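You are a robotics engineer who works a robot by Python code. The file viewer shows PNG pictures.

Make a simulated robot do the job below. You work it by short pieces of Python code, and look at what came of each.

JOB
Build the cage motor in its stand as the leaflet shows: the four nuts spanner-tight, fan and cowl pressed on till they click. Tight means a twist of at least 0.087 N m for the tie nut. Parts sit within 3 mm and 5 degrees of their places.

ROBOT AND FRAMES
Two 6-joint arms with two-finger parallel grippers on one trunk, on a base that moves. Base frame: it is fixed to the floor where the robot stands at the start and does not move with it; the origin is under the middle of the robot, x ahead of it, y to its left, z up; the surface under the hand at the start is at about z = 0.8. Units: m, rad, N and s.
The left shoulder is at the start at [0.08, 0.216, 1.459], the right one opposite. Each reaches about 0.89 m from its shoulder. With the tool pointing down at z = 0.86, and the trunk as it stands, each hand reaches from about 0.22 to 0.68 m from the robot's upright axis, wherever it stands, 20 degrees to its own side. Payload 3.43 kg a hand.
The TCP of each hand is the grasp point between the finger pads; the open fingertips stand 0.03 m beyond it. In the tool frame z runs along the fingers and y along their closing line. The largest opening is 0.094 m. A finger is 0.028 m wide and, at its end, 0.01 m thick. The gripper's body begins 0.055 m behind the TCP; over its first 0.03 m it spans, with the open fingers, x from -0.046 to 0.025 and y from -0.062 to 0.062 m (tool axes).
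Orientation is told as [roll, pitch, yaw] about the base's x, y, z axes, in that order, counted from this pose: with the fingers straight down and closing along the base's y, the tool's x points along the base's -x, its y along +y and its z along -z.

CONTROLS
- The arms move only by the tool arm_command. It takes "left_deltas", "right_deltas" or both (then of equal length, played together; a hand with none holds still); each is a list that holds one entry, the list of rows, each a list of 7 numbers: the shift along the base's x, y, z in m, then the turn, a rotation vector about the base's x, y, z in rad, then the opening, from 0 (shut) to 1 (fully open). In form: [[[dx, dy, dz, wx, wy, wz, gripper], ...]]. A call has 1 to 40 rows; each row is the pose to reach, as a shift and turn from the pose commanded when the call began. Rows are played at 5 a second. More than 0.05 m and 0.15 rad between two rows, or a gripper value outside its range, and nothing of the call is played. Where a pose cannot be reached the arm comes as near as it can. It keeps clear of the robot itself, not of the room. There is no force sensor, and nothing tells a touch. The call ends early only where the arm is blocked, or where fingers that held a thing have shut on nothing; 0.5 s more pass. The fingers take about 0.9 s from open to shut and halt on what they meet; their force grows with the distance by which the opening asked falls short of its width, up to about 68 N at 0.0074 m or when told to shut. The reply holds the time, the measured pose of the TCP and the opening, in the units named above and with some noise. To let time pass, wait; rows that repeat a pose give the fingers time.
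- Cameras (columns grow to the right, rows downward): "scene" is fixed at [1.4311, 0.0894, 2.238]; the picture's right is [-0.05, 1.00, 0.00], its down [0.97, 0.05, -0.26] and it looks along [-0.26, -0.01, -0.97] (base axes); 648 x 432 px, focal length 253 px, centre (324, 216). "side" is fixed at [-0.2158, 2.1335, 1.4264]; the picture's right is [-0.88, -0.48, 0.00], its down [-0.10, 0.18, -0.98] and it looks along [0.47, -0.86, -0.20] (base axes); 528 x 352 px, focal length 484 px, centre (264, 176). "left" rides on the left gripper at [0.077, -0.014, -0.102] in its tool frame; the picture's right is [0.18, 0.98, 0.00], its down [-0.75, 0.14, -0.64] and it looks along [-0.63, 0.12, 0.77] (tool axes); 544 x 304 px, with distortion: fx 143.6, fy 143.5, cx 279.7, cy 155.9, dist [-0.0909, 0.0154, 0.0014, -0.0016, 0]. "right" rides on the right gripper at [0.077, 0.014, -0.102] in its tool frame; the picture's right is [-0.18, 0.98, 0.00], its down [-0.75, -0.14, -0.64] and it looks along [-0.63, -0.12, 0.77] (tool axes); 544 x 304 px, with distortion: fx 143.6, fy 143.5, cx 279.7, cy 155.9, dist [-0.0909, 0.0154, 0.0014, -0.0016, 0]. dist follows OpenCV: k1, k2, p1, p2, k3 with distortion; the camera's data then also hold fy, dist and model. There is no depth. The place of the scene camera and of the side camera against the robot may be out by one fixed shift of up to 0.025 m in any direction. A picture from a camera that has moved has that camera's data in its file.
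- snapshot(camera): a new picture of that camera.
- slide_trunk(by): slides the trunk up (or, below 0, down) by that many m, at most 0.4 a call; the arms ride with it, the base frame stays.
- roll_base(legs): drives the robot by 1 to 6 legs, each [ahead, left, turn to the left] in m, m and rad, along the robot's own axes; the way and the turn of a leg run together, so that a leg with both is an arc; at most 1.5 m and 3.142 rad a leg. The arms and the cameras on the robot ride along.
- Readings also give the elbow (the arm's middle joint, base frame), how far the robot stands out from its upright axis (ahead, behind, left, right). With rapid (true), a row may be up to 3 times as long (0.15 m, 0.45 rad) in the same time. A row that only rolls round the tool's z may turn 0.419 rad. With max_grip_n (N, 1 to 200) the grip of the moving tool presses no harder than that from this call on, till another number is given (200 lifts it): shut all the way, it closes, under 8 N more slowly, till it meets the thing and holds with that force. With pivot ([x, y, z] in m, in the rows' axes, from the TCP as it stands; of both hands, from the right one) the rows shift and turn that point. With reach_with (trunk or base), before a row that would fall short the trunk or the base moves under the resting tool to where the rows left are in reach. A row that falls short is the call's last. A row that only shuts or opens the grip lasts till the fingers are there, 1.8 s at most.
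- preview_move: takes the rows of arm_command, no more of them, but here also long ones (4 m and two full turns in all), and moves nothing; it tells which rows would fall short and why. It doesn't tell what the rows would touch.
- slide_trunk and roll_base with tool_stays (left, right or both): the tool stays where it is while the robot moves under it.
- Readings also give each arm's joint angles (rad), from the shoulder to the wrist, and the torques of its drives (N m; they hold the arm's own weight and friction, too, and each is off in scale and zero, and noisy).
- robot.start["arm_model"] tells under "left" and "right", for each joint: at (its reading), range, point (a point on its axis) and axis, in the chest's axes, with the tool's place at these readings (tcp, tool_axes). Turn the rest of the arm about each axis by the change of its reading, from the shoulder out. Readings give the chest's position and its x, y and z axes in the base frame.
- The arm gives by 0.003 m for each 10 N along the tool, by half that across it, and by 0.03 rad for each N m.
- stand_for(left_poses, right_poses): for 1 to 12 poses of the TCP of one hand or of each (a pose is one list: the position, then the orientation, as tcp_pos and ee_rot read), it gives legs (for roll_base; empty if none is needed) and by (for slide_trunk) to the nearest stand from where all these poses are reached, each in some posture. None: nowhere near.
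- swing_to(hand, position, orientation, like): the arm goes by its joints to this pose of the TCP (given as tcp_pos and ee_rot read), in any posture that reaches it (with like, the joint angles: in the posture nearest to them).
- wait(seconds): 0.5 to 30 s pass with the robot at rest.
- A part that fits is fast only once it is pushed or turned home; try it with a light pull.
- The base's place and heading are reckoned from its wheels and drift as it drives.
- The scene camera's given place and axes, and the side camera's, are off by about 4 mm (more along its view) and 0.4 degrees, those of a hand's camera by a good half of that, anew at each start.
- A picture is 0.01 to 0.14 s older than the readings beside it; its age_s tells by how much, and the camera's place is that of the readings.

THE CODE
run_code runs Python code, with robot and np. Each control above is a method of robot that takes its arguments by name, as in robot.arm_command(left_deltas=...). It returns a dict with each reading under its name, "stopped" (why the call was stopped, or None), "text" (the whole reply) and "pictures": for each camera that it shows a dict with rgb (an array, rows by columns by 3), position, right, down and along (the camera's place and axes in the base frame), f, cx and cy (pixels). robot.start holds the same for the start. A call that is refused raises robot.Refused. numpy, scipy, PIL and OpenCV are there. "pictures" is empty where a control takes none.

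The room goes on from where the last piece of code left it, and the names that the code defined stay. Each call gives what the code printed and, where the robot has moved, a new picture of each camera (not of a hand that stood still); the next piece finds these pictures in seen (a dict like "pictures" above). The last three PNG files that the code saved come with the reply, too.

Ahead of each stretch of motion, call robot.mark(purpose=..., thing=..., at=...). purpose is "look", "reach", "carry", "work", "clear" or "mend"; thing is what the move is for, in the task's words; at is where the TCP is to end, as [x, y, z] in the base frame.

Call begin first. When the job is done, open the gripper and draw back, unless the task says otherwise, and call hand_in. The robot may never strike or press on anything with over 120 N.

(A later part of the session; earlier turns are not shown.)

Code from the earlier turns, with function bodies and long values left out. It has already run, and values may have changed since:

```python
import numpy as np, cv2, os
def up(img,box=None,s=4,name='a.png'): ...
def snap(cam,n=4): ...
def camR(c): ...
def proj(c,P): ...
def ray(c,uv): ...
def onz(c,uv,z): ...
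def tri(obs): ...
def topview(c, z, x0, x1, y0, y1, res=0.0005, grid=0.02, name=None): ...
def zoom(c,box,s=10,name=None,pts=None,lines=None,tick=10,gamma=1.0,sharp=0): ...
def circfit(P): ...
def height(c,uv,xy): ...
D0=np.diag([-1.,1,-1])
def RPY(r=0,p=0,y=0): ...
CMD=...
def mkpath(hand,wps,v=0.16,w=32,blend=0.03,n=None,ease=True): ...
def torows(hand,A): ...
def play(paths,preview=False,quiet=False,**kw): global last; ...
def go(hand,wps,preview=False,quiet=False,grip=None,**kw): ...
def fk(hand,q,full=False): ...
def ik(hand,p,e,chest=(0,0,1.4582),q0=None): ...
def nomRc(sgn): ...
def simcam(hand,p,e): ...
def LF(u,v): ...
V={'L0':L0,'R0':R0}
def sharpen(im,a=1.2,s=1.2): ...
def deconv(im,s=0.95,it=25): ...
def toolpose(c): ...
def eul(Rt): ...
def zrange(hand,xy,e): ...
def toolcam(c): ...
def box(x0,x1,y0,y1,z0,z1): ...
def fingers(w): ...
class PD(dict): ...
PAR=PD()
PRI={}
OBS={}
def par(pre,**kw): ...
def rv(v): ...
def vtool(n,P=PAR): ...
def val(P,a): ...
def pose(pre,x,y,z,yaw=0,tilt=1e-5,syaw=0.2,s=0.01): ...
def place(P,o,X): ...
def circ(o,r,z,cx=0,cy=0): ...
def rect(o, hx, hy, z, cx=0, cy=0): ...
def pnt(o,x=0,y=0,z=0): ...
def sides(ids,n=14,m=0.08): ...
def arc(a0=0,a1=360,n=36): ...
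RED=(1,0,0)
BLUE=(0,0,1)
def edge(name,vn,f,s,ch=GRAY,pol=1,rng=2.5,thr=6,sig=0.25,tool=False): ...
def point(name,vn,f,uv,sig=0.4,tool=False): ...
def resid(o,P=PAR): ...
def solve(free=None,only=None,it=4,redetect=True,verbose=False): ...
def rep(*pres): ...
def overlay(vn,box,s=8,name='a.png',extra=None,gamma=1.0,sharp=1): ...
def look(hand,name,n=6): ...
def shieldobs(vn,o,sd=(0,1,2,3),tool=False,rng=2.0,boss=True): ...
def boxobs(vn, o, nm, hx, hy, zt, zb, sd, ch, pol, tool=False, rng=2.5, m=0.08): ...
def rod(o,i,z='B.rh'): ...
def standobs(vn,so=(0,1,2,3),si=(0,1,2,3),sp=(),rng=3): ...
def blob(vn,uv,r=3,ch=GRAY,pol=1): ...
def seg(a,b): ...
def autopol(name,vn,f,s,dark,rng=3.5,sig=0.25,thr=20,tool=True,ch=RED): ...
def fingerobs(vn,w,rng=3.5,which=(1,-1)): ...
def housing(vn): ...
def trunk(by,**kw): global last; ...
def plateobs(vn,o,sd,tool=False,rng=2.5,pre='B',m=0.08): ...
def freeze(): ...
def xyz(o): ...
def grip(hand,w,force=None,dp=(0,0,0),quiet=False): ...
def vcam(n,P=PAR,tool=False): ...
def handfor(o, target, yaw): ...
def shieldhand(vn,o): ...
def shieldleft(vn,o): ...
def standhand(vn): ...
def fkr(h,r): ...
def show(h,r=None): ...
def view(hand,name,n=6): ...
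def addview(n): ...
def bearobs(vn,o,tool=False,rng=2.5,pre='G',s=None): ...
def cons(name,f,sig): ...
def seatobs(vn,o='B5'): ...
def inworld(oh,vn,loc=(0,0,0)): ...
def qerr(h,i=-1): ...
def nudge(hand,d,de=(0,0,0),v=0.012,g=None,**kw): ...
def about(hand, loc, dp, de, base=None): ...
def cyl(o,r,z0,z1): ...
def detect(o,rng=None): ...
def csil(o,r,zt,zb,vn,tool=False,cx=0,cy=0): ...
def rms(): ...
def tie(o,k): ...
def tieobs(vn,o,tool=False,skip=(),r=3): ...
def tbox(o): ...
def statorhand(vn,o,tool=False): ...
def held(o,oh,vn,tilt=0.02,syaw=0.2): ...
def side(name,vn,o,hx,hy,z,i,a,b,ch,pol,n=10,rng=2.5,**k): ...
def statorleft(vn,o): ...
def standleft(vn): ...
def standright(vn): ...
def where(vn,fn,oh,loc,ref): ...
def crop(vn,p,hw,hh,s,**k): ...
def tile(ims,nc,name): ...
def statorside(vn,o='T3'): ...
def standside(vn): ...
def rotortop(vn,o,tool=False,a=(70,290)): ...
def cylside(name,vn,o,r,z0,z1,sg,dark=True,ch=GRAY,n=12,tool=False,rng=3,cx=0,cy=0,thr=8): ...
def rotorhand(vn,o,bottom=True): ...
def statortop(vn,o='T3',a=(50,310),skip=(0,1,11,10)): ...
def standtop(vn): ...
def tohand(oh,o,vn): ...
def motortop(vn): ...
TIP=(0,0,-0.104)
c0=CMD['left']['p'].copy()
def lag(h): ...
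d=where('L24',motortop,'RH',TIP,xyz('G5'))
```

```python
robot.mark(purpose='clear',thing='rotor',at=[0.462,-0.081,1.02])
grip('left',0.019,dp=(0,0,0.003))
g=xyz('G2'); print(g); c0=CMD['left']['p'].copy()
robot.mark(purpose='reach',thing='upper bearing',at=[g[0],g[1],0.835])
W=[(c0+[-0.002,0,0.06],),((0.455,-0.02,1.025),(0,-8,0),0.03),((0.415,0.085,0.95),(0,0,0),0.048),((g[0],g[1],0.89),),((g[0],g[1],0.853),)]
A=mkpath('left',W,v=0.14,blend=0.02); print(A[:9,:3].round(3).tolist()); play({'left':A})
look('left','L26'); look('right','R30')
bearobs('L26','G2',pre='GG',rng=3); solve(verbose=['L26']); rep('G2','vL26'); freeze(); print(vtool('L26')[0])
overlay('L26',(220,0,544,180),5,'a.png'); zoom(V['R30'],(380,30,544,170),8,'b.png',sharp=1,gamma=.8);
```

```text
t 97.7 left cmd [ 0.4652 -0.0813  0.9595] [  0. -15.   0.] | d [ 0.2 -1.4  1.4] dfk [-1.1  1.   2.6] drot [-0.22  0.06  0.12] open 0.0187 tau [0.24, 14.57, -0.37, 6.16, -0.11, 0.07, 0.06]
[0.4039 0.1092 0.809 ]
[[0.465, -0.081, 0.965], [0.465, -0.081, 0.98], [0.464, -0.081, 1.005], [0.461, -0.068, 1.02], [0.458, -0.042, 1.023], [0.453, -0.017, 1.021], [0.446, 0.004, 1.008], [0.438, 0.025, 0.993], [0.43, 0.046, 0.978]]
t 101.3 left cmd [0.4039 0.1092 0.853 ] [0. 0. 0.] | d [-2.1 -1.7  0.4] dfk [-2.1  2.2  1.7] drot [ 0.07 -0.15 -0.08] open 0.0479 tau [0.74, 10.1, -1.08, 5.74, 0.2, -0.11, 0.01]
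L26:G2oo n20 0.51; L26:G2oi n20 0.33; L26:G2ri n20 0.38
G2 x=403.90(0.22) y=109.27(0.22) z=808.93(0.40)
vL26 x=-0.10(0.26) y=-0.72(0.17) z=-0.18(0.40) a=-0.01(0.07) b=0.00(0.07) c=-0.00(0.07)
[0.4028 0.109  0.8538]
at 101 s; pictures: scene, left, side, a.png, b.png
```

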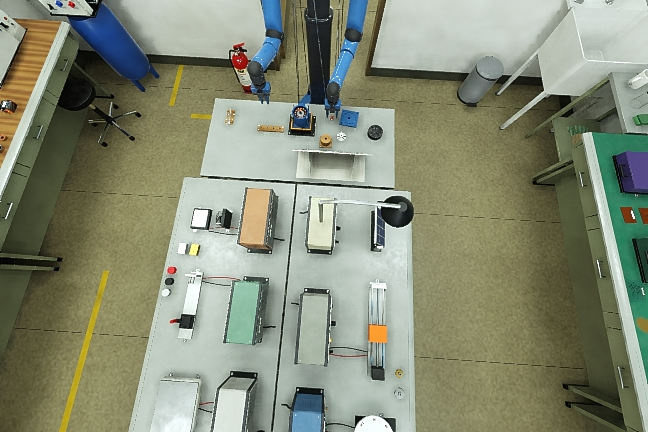

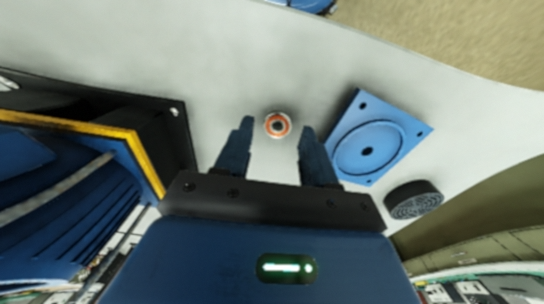

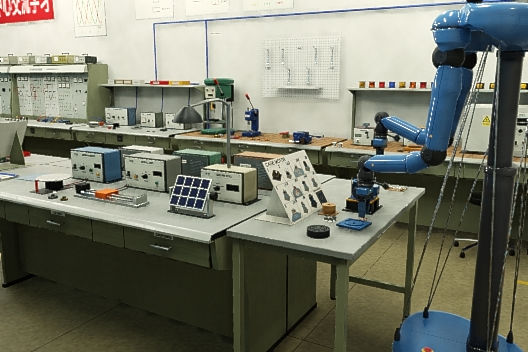

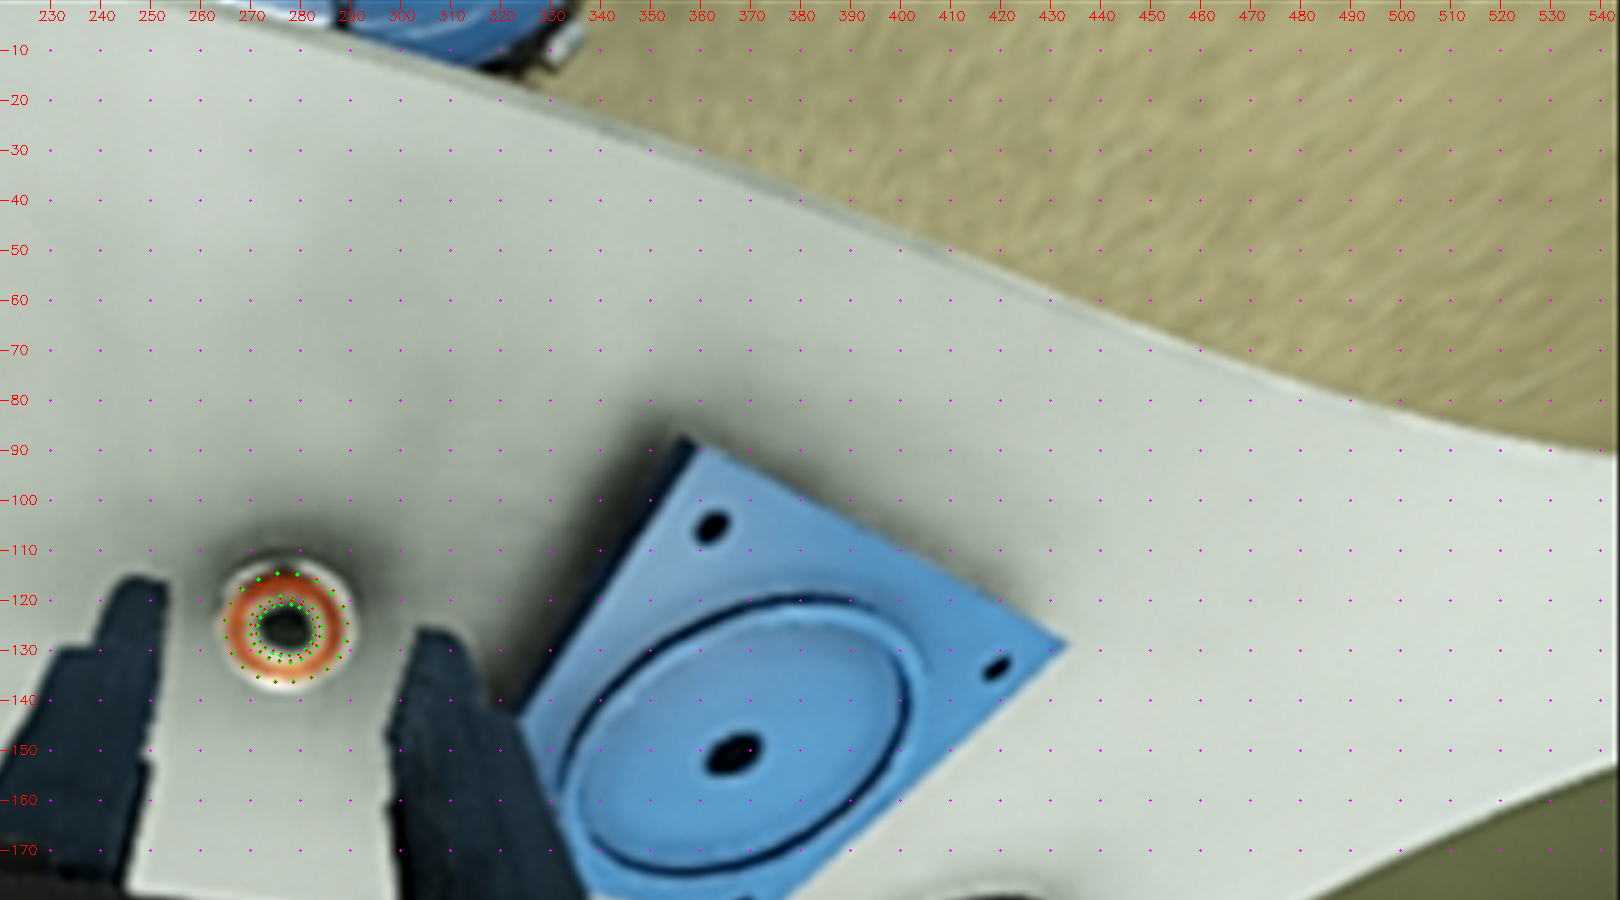

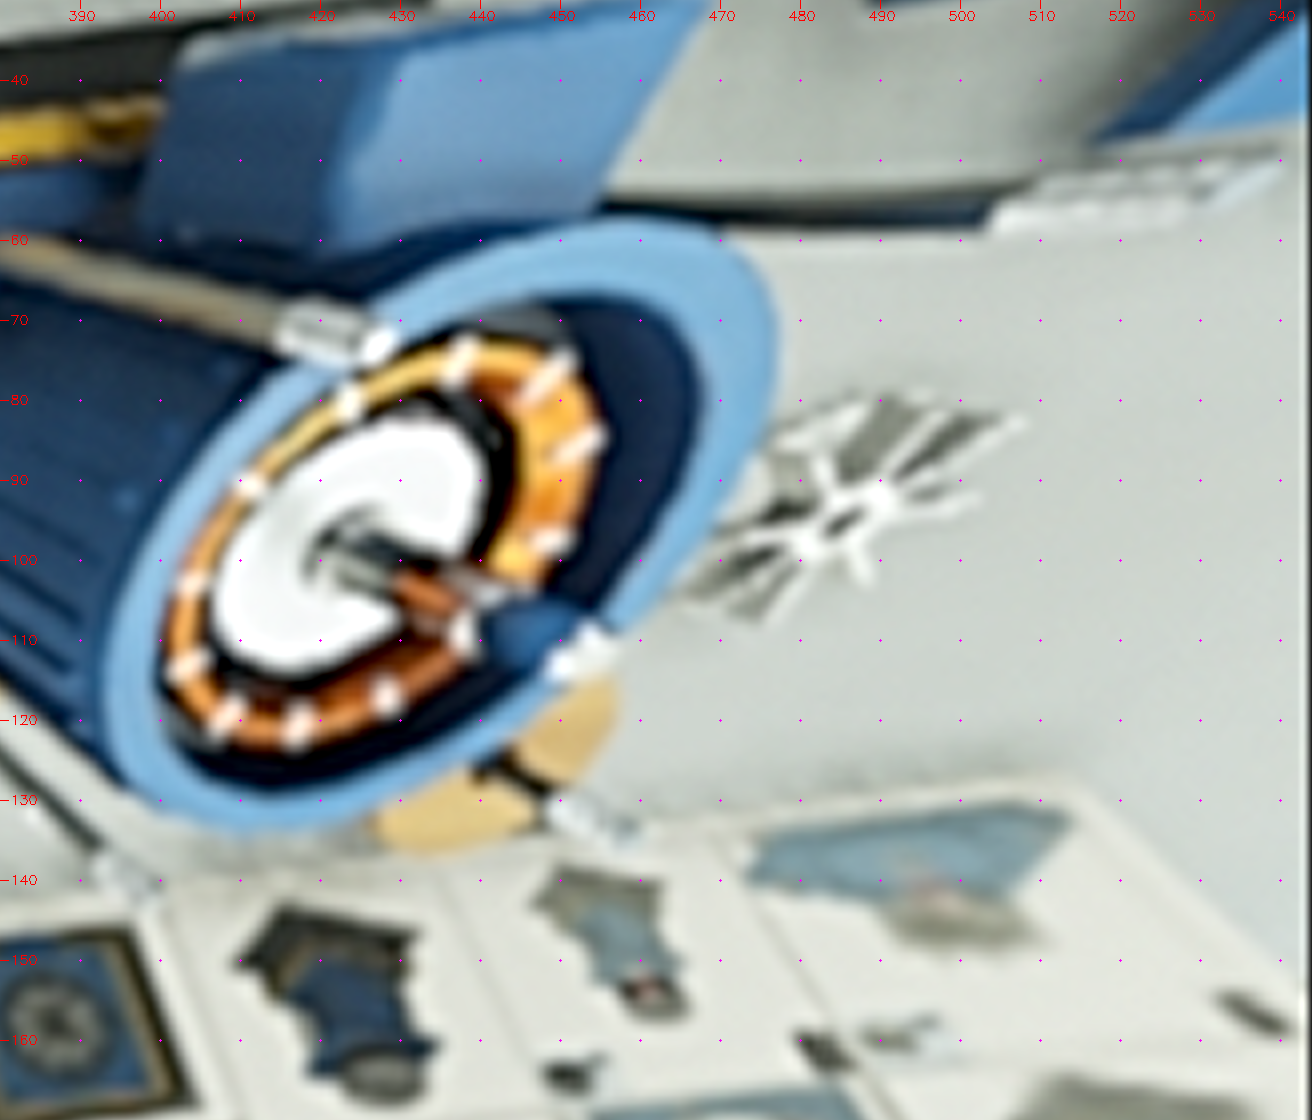

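```python
go('left',[((0.4046,0.1093,0.8328),None,0.042)],v=0.05)
look('left','L27',3); bearobs('L27','G2',pre='GG'); solve(free=['vL27.'],only=['L27:']); freeze(); zt=PAR['G2.z']-vtool('L27')[0][2]; print(zt,xyz('G2')-vtool('L27')[0])
r=grip('left',0,40)
assert 0.028<r['left_opening']<0.034
sh=np.array([0.4687,-0.0815,0.9677])
robot.mark(purpose='carry',thing='upper bearing',at=[sh[0],sh[1],0.963])
p=sh+[0,0,0.010-zt+0.007]; c0=CMD['left']['p'].copy()
W=[(c0+[0,0,0.06],),((0.425,0.07,0.99),),((0.465,-0.005,1.028),),((p[0],p[1],1.028),),(p,)]
A=mkpath('left',W,v=0.13,blend=0.018); print(A[8:,:3].round(3).tolist()); play({'left':A})
look('left','L28'); look('right','R31')
zoom(V['L28'],(200,30,360,170),9,'a.png',sharp=1,gamma=.8); zoom(V['R31'],(400,60,544,170),8,'b.png',sharp=1,gamma=.8);
```

```text
t 102.9 left cmd [0.4046 0.1093 0.8328] [0. 0. 0.] | d [-0.8  1.1  1.9] dfk [-2.   2.8  2.6] drot [ 0.11 -0.03 -0.14] open 0.0408 tau [-0.46, 9.14, -0.66, 5.98, 0.11, -0.13, 0.13]
-0.02594812516713063 [-0.0004 -0.0008 -0.0259]
t 103.7 left cmd [0.4046 0.1093 0.8328] [0. 0. 0.] | d [-0.4  1.   2.3] dfk [-0.7  2.5  3.1] drot [ 0.07 -0.14 -0.14] open 0.0302 tau [0.4, 9.47, -0.31, 5.9, 0.13, -0.21, 0.03]
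[[0.435, 0.052, 0.999], [0.445, 0.032, 1.009], [0.456, 0.012, 1.019], [0.464, -0.009, 1.027], [0.466, -0.033, 1.028], [0.468, -0.058, 1.028], [0.468, -0.077, 1.025], [0.469, -0.081, 1.015], [0.469, -0.082, 1.011]]
t 107.6 left cmd [ 0.4687 -0.0815  1.0106] [0. 0. 0.] | d [ 0.8 -1.4  1.3] dfk [-1.9  1.2  0.9] drot [ 0.09 -0.08 -0.15] open 0.0302 tau [0.56, 17.08, -0.55, 6.11, 0.14, -0.25, 0.07]
at 108 s; pictures: scene, left, side, a.png, b.png
```

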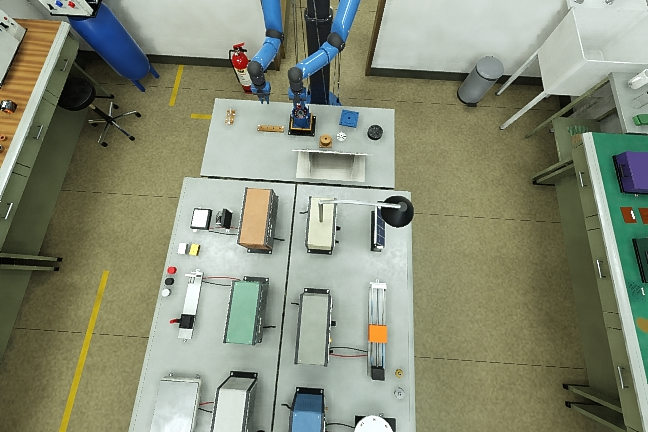

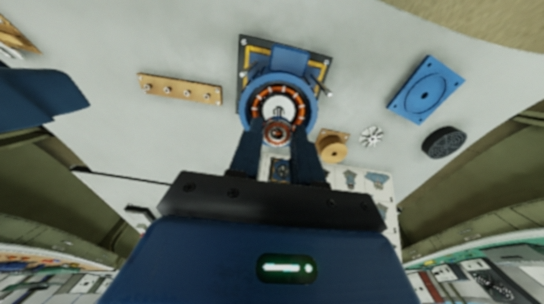

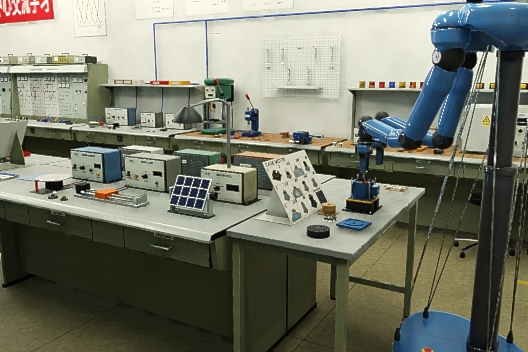

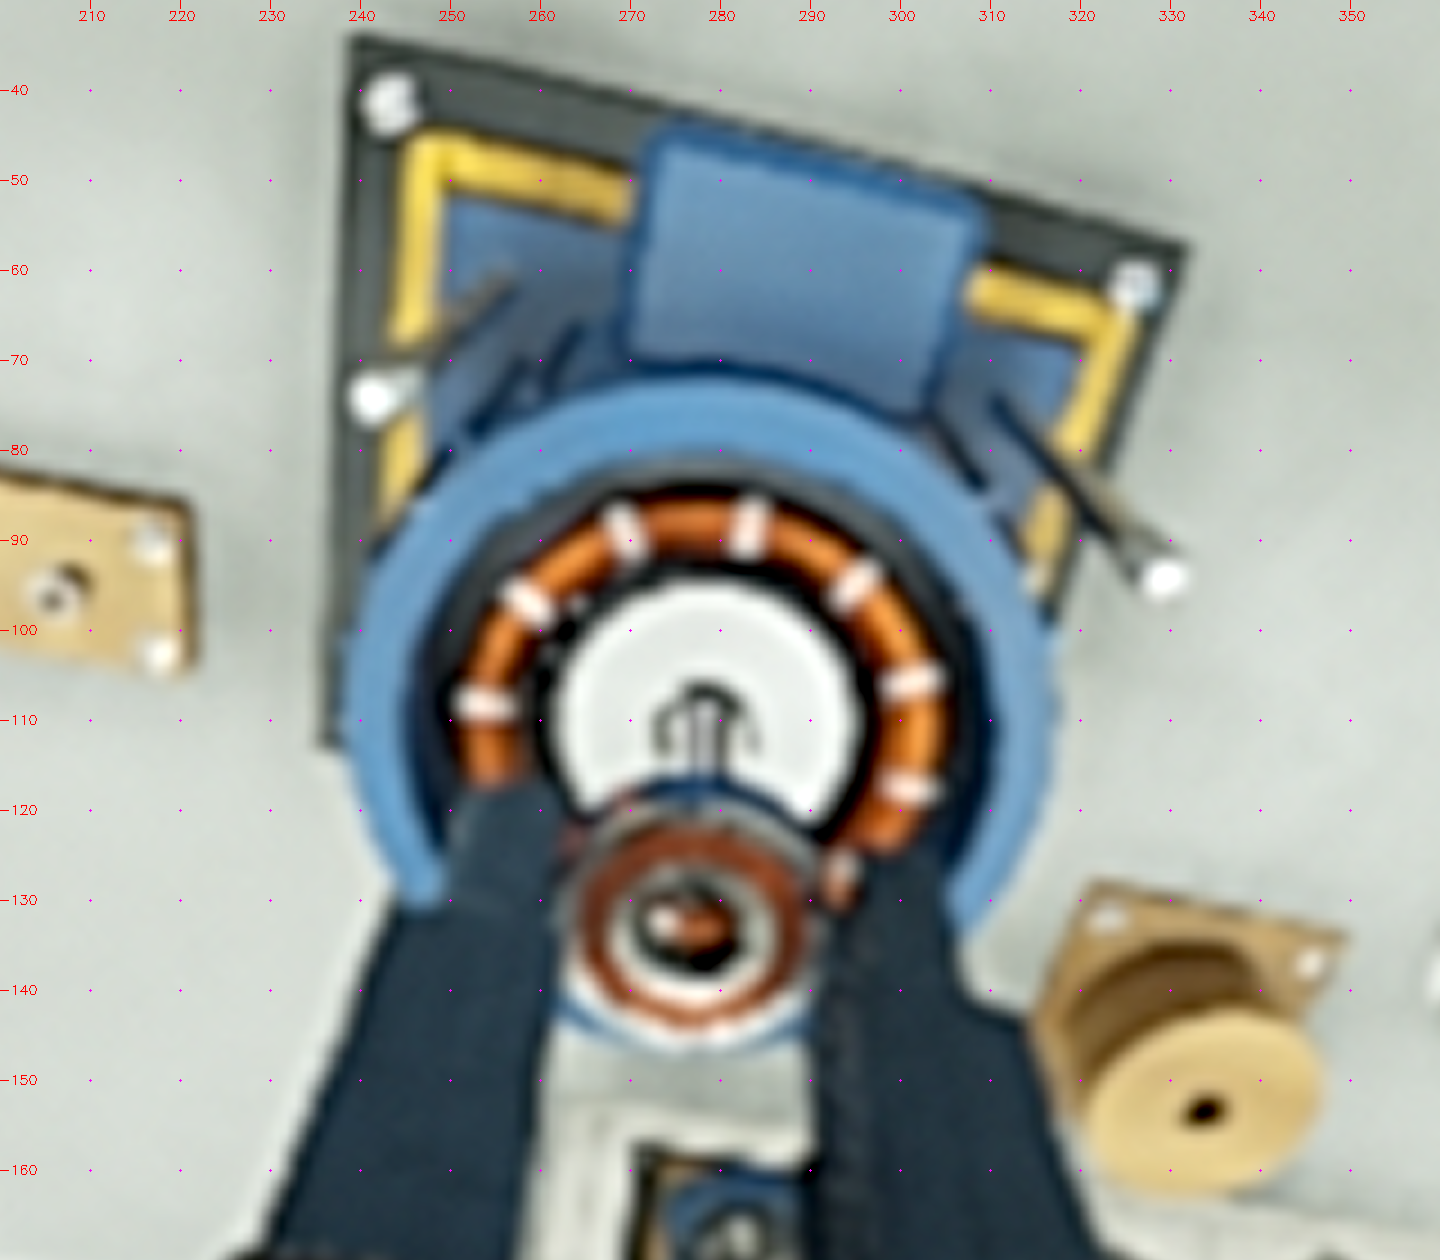

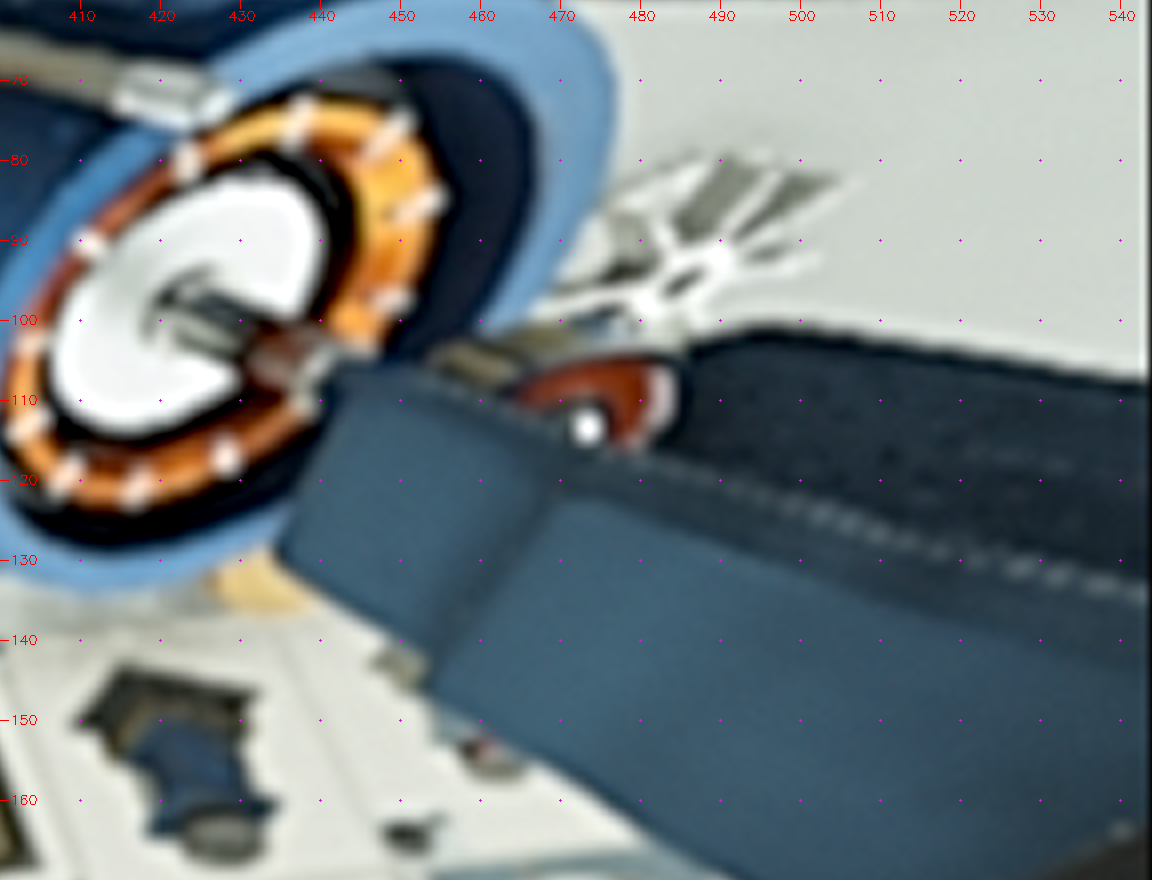

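```python
def motortop(vn,tips=(1,2),a=(70,290),skip=(0,1,2,10,11)):
    statortop(vn,a=a,skip=skip); standtop(vn)
    for i in tips:
        u=proj(vcam(vn),rod('B5',i)(PAR,None))[0]; b=blob(vn,u,4,BLUE)
        if np.linalg.norm(b-u)<1.5: point('B5tip%d'%i,vn,rod('B5',i),b,0.5)
pose('R2',0.4686,-0.0815,0.9215,syaw=1e-5); PRI['R2.z']=(0.9215,0.0003)
pose('GL',0,0,zt,syaw=1e-5,tilt=0.005); PRI['GL.z']=(zt,0.0003)
par('R',rd2=0.021)
motortop('L28'); bearobs('L28','GL','H',pre='GG'); OBS.pop('L28:GLri'); edge('R2rd','L28',circ('R2','R.rd2',0),arc(55,300,30),RED,1,3)
standside('R30'); tieobs('R30','T3',r=4,skip=(1,2)); edge('R2rd','R30',circ('R2','R.rd2',0),np.r_[arc(90,215,14),arc(-85,30,14)],RED,1,3)
solve(verbose=['R2rd','GL']); freeze(); rep('R2','GL','T3','G5')
def shaft(z): return xyz('R2')+(xyz('R2')-xyz('G5'))*[0.5,0.5,1]*(z-PAR['R2.z'])/(PAR['R2.z']-PAR['G5.z'])
BOT=(0,0,-0.010); d=inworld('GL','L28',BOT)-shaft(0.9522); print(d*1000, proj(vcam('R30'),shaft(0.9677)[None]))
c0=CMD['left']['p'].copy()
go('left',[(c0+[-d[0],-d[1],-0.004],),(c0+[-d[0],-d[1],-d[2]+0.003],)],v=0.018,blend=0.002)
look('left','L29'); d=where('L29',motortop,'GL',BOT,shaft(0.9522))
zoom(V['L29'],(240,95,320,165),12,'a.png',sharp=1,gamma=.8);
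```

```text
L28:GLoo n19 0.56; L28:GLoi n20 0.44; L28:R2rd n30 0.12; R30:R2rd n28 0.37
R2 x=469.58(0.22) y=-80.88(0.18) z=922.51(0.25)
GL x=-0.65(0.24) y=-0.12(0.10) z=-26.16(0.28) a=-0.02(0.28) b=-0.03(0.27)
T3 x=469.02(0.18) y=-81.76(0.13) z=937.94(0.27) c=-1.22(0.16)
G5 x=468.73(0.21) y=-81.08(0.15) z=867.31(0.33)
[-2.1574 -1.8462 23.1402] [[452.0534 112.2662]]
t 109.7 left cmd [ 0.4709 -0.0797  0.9905] [0. 0. 0.] | d [-0.2 -1.2  0.2] dfk [-2.   0.8  1.6] drot [ 0.1  -0.06 -0.1 ] open 0.0302 tau [0.02, 16.81, -0.11, 6.59, 0.08, -0.11, 0.11]
L29 offset mm [ 0.05 -0.38  3.16] tool [ 0.02 -0.14 -0.1 ]
at 110 s; pictures: scene, left, side, a.png
```

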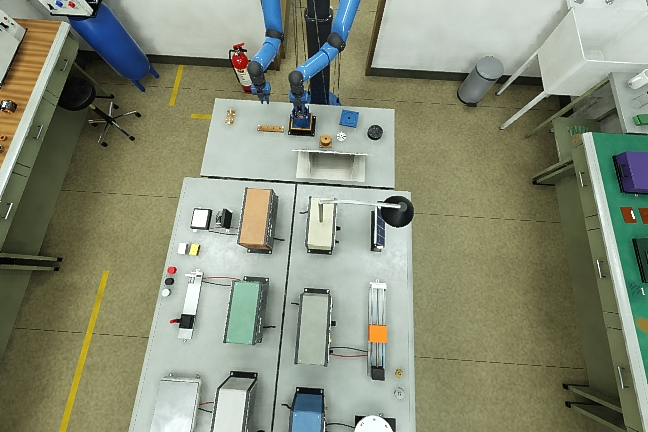

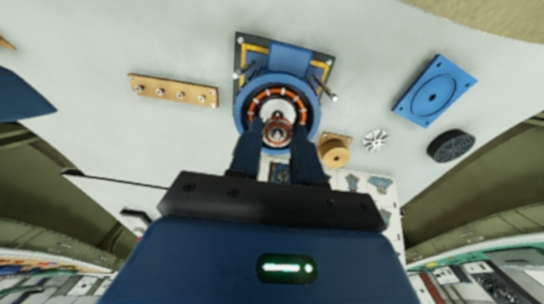

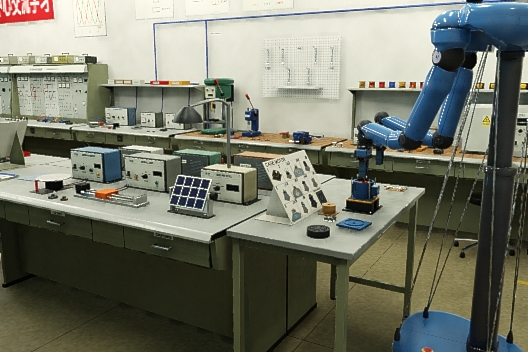

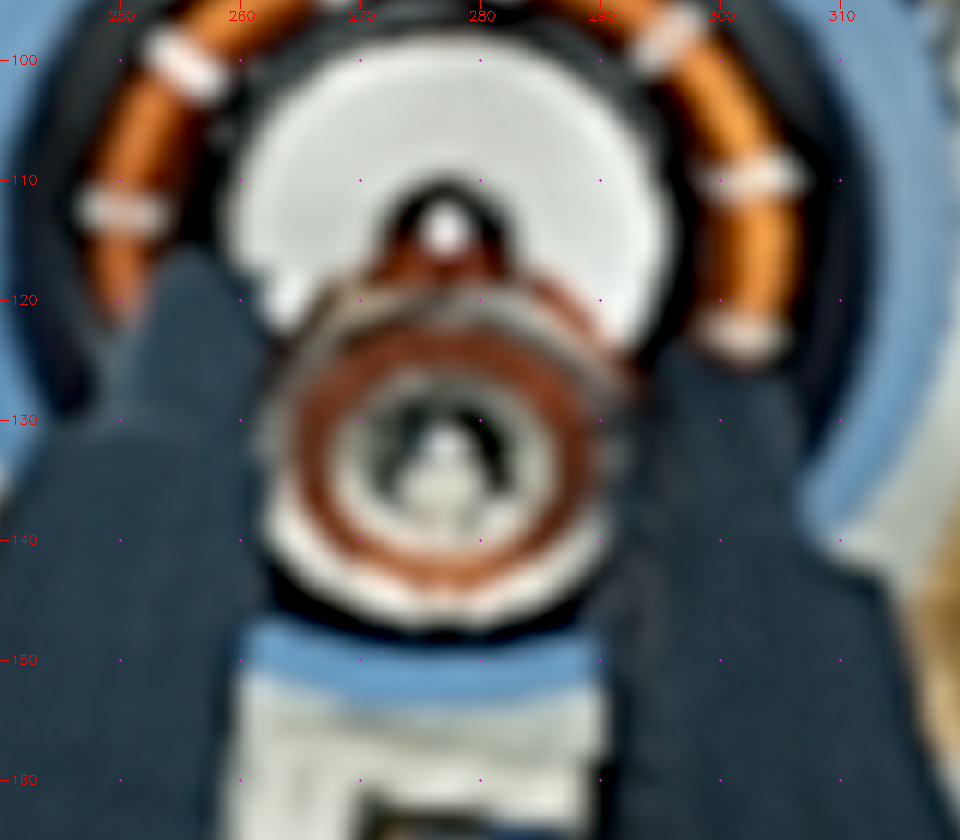

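```python
PRI['R2.z']=(0.9225,0.01); edge('R2rd','L29',circ('R2','R.rd2',0),arc(80,270,24),RED,1,3)
solve(verbose=['R2rd']); freeze(); rep('R2','GL','T3','G5','mleft')
point('R2top','R30',lambda P,s:np.array([[P['R2t.x'],P['R2t.y'],P['R2t.z']]]),(452,112)); pose('R2t',*shaft(0.9677),s=0.002,syaw=1e-5); OBS.pop('R30:R2top')
d=inworld('GL','L29',BOT)-shaft(0.9522); print(d*1000)
def ring(p,r): a=np.linspace(0,2*np.pi,50); return np.array(p)+np.stack([r*np.cos(a),r*np.sin(a),0*a],1)
c=vcam('L29'); c['rgb']=deconv(snap('left',16)['rgb'],0.8,15)
a=zoom(c,(256,105,298,150),18,gamma=.9); b=zoom(c,(256,105,298,150),18,gamma=.9,lines=[ring(shaft(0.9677),0.004),ring(inworld('GL','L29'),0.0062),ring(inworld('GL','L29'),0.016)])
tile([a,b],2,'a.png')
zoom(vcam('R30'),(410,85,465,125),20,'b.png',lines=[ring(shaft(0.9677),0.004),ring(shaft(0.9522),0.006),ring(shaft(0.928),0.008)],sharp=1);
```

```text
L28:R2rd n30 0.08; R30:R2rd n28 0.26; L29:R2rd n24 0.12
R2 x=468.95(0.22) y=-81.26(0.16) z=925.38(0.42)
GL x=-0.16(0.25) y=-0.07(0.10) z=-26.06(0.28) a=0.00(0.28) b=-0.08(0.28)
T3 x=468.79(0.19) y=-81.76(0.13) z=939.39(0.34) c=-1.22(0.16)
G5 x=468.53(0.21) y=-81.08(0.15) z=868.71(0.38)
mleft x=-2.17(0.14) y=2.52(0.09) z=3.90(0.30) a=0.08(0.03) b=0.20(0.04) c=-0.29(0.03)
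[1.2541 0.2014 3.4426]
at 110 s; pictures: a.png, b.png
```

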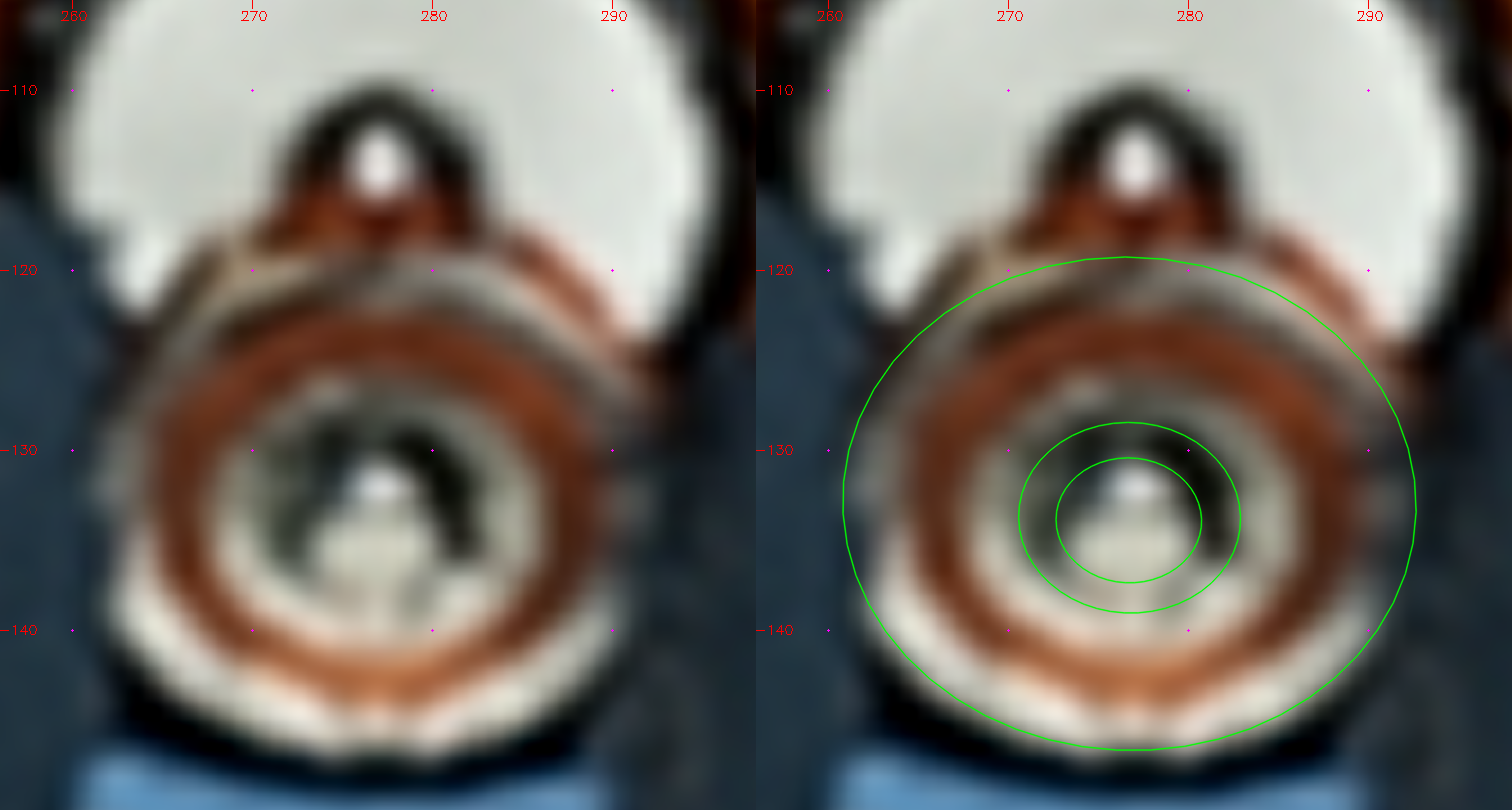

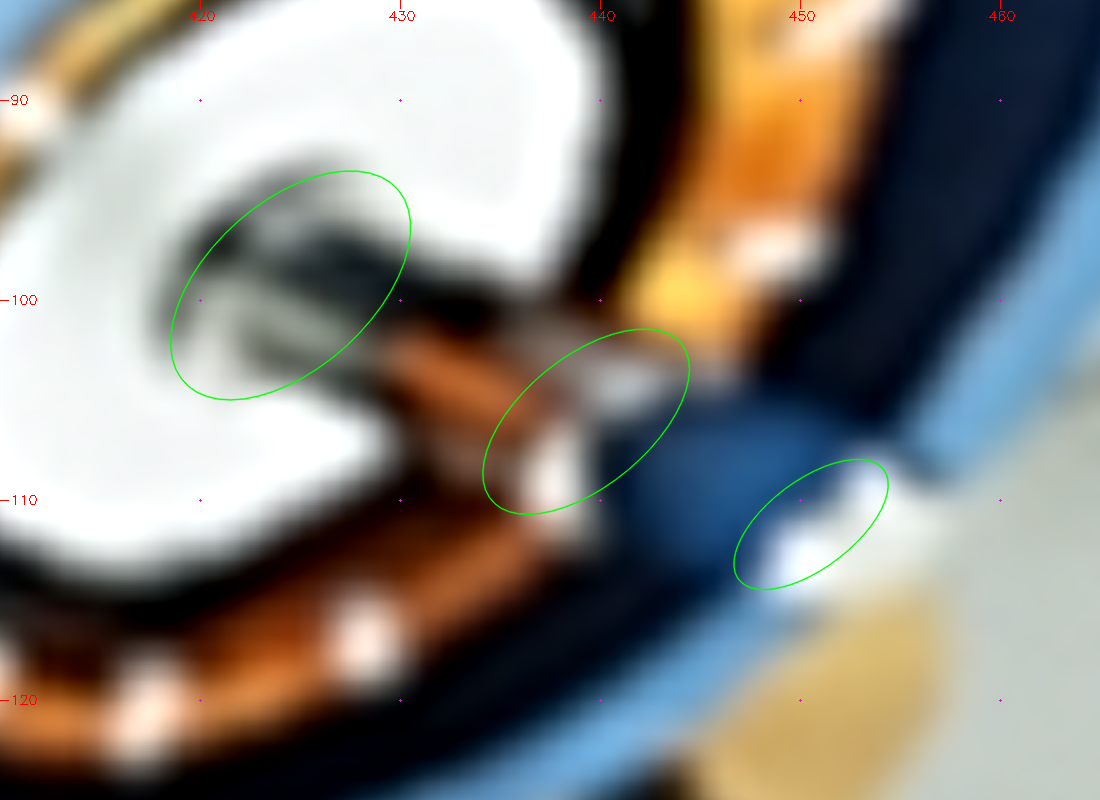

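```python
c0=CMD['left']['p'].copy(); l0=lag('left')[2]
go('left',[(c0+[-0.0011,0,0],),(c0+[-0.0011,0,-0.0042],)],v=0.008,blend=0.001)
look('left','L30'); d=where('L30',motortop,'GL',BOT,shaft(0.9545))
pose('GL2',*xyz('GL'),syaw=1e-5,tilt=0.3); PRI['GL2.z']=(PAR['GL.z'],0.0004); PRI['GL2.a']=(0,0.005); bearobs('L30','GL2','H',pre='GG'); OBS.pop('L30:GL2ri'); solve(free=['GL2'],only=['GL2']); rep('GL2'); freeze()
zoom(V['L30'],(240,95,320,165),12,'a.png',sharp=1,gamma=.8);
```

```text
t 111.1 left cmd [ 0.4698 -0.0797  0.9863] [0. 0. 0.] | d [ 0.  -0.2 -0. ] dfk [-1.4  0.6  1.9] drot [-0.03 -0.05 -0.17] open 0.0302 tau [0.42, 17.08, -0.58, 6.24, -0.1, -0.19, 0.13]
L30 offset mm [ 0.64  0.57 -3.32] tool [ 0.04 -0.07 -0.15]
GL2 x=0.15(0.23) y=-0.07(0.09) z=-26.12(0.37) a=0.01(0.28) b=-0.55(0.94)
at 111 s; pictures: scene, left, side, a.png
```

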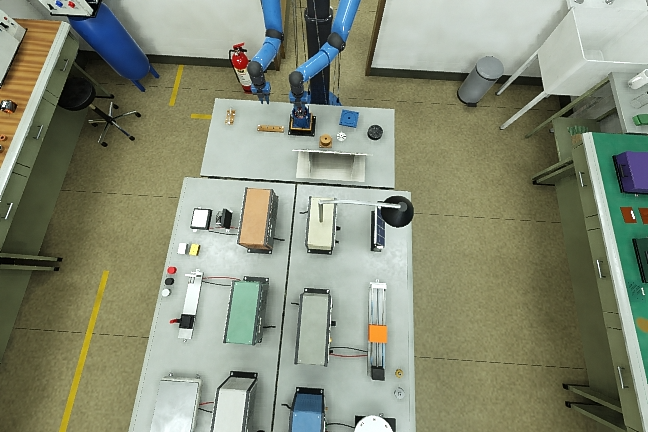

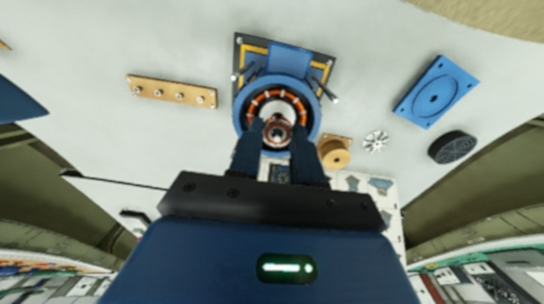

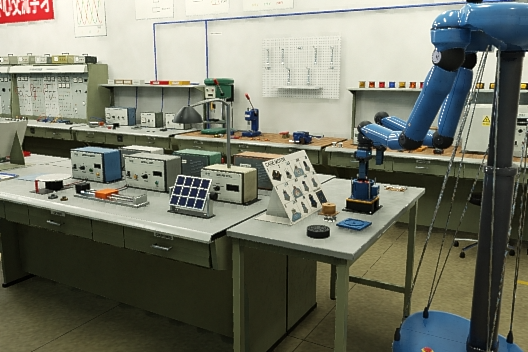

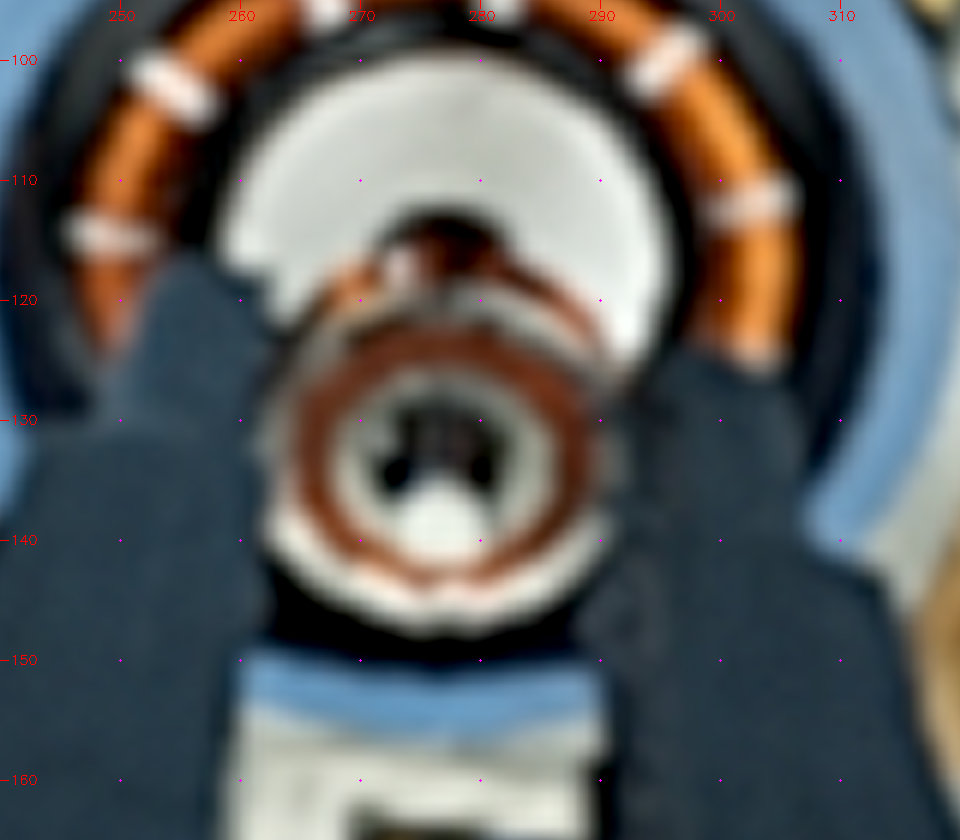

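```python
nudge('left',[-0.0003,-0.0004,-0.008],v=0.02)
if lag('left')[2]<4: nudge('left',[0,0,-0.0155],v=0.02)
look('left','L31'); d=where('L31',lambda v:motortop(v,a=(95,265),skip=(0,1,2,3,9,10,11)),'GL',BOT,shaft(0.929))
zoom(V['L31'],(220,80,340,180),10,'a.png',sharp=1,gamma=.8);
```

```text
t 112.4 left cmd [ 0.4695 -0.0801  0.9783] [0. 0. 0.] | d [-1.2  0.4  1.1] dfk [-1.   1.6  3.7] drot [-0.04 -0.25 -0.1 ] open 0.0302 tau [-0.37, 15.94, -0.6, 6.23, 0.04, -0.25, 0.11]
t 113.9 left cmd [ 0.4695 -0.0801  0.9628] [0. 0. 0.] | d [ 0.2 -1.8  1.6] dfk [-0.4  1.1  2.5] drot [ 0.06 -0.12 -0.11] open 0.0302 tau [0.32, 16.96, -0.52, 6.47, 0.07, -0.07, 0.01]
L31 offset mm [ 0.65  0.11 -0.78] tool [ 0.06 -0.06 -0.13]
at 114 s; pictures: scene, left, side, a.png
```

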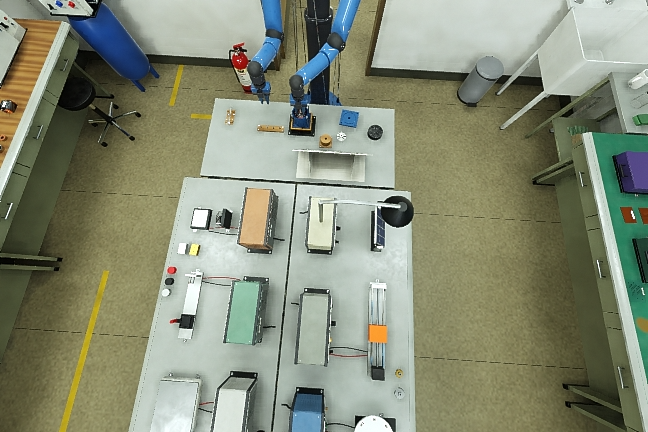

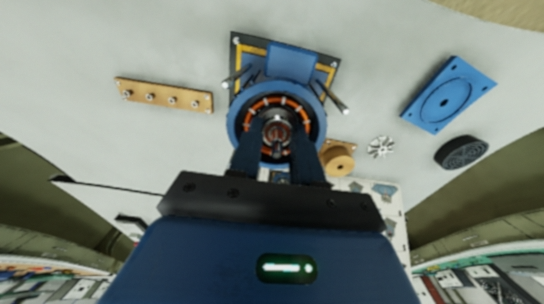

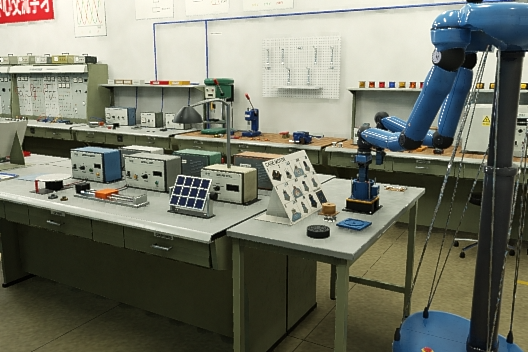

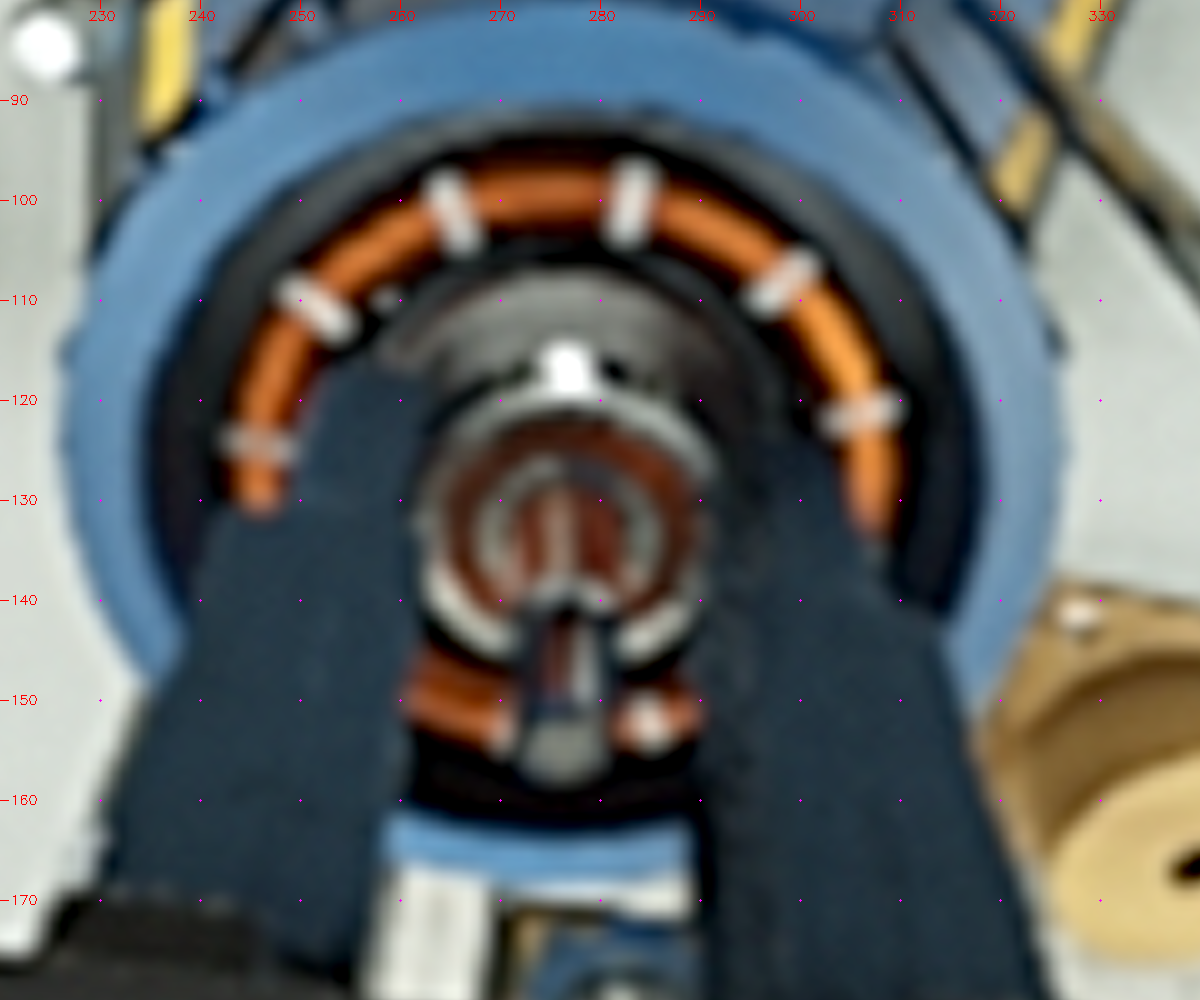

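```python
par('E',hs=(0.0558,0.002),rs=(0.044,0.002),th=(0.01,0.003),co=0.043,ci=0.040,ch=(0.004,0.003),hr=0.004,cr=0.007)
pose('E0',0.4105,0.2205,0.821,-9.5)
def hole(o,i):
    if i==4: return pnt(o)
    sx,sy=[(1,1),(-1,1),(-1,-1),(1,-1)][i]; return pnt(o,lambda P:sx*P['E.rs'],lambda P:sy*P['E.rs'],0)
def holeobs(vn,o,ids=range(5),tool=False,pol=-1,ch=BLUE,tol=5):
    for i in ids:
        u=proj(vcam(vn,tool=tool),hole(o,i)(PAR,None))[0]
        if not(6<u[0]<537 and u[1]>6): continue
        b=blob(vn,u,8 if i==4 else 5,ch,pol)
        if np.linalg.norm(b-u)<tol: point(o+'h%d'%i,vn,hole(o,i),b,0.25,tool)
for vn in ('L0','L2','L3','L9','L22','L24'): holeobs(vn,'E0')
holeobs('L26','E0',(1,2,4))
solve(); 
for vn in ('L2','L9','L22'): plateobs(vn,'E0',(0,1,2,3),pre='E')
plateobs('L3','E0',(1,2,3),pre='E'); plateobs('L26','E0',(1,2),pre='E')
bearobs('L9','G2',pre='GG'); standobs('L9',(1,2),(1,2),(1,2))
solve(verbose=['E0']); freeze(); rep('E','E0')
ex=cyl('E0','E.co',0,'E.ch')+cyl('E0','E.ci',0,'E.ch')
tile([crop(v,xyz('E0'),62,50,6,sharp=1,lines=l) for v in ('L26','L24') for l in (None,ex)],2,'a.png')
zoom(vcam('R14'),(440,0,544,90),12,'b.png',lines=ex+[rect('E0','E.hs','E.hs',z)(PAR,np.linspace(0,1,81)) for z in (0,-0.01)],sharp=1,gamma=.7);
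```

```text
L0:E0h0 n2 0.06; L0:E0h1 n2 0.02; L0:E0h3 n2 0.10; L0:E0h4 n2 0.05; L2:E0h0 n2 0.14; L2:E0h1 n2 0.10; L2:E0h2 n2 0.11; L2:E0h3 n2 0.23; L2:E0h4 n2 0.14; L3:E0h0 n2 0.33; L3:E0h1 n2 0.13; L3:E0h2 n2 0.12; L3:E0h3 n2 0.21; L3:E0h4 n2 0.25; L9:E0h0 n2 0.24; L9:E0h1 n2 0.04; L9:E0h2 n2 0.13; L9:E0h3 n2 0.10; L9:E0h4 n2 0.18; L22:E0h0 n2 0.34; L22:E0h1 n2 0.32; L22:E0h2 n2 0.32; L22:E0h4 n2 0.25; L24:E0h0 n2 0.29; L24:E0h2 n2 0.15; L24:E0h4 n2 0.22; L26:E0h1 n2 0.23; L26:E0h2 n2 0.23; L26:E0h4 n2 0.39; L2:E0pl0 n14 0.30; L2:E0pl1 n14 0.22; L2:E0pl2 n14 0.19; L2:E0pl3 n14 0.31; L9:E0pl0 n14 0.21; L9:E0pl1 n14 0.20; L9:E0pl2 n14 0.16; L9:E0pl3 n14 0.27; L22:E0pl0 n14 0.16; L22:E0pl1 n14 0.14; L22:E0pl2 n14 0.16; L22:E0pl3 n14 0.19; L3:E0pl1 n14 0.13; L3:E0pl2 n14 0.19; L3:E0pl3 n11 0.32; L26:E0pl1 n14 0.12; L26:E0pl2 n14 0.30
E hs=55.87(0.08) rs=43.83(0.08) th=11.13(0.22) co=43.00(0.00) ci=40.00(0.00) ch=4.00(0.00) hr=4.00(0.00) cr=7.00(0.00)
E0 x=410.11(0.26) y=221.17(0.30) z=820.07(0.40) c=-9.09(0.05)
at 114 s; pictures: a.png, b.png
```

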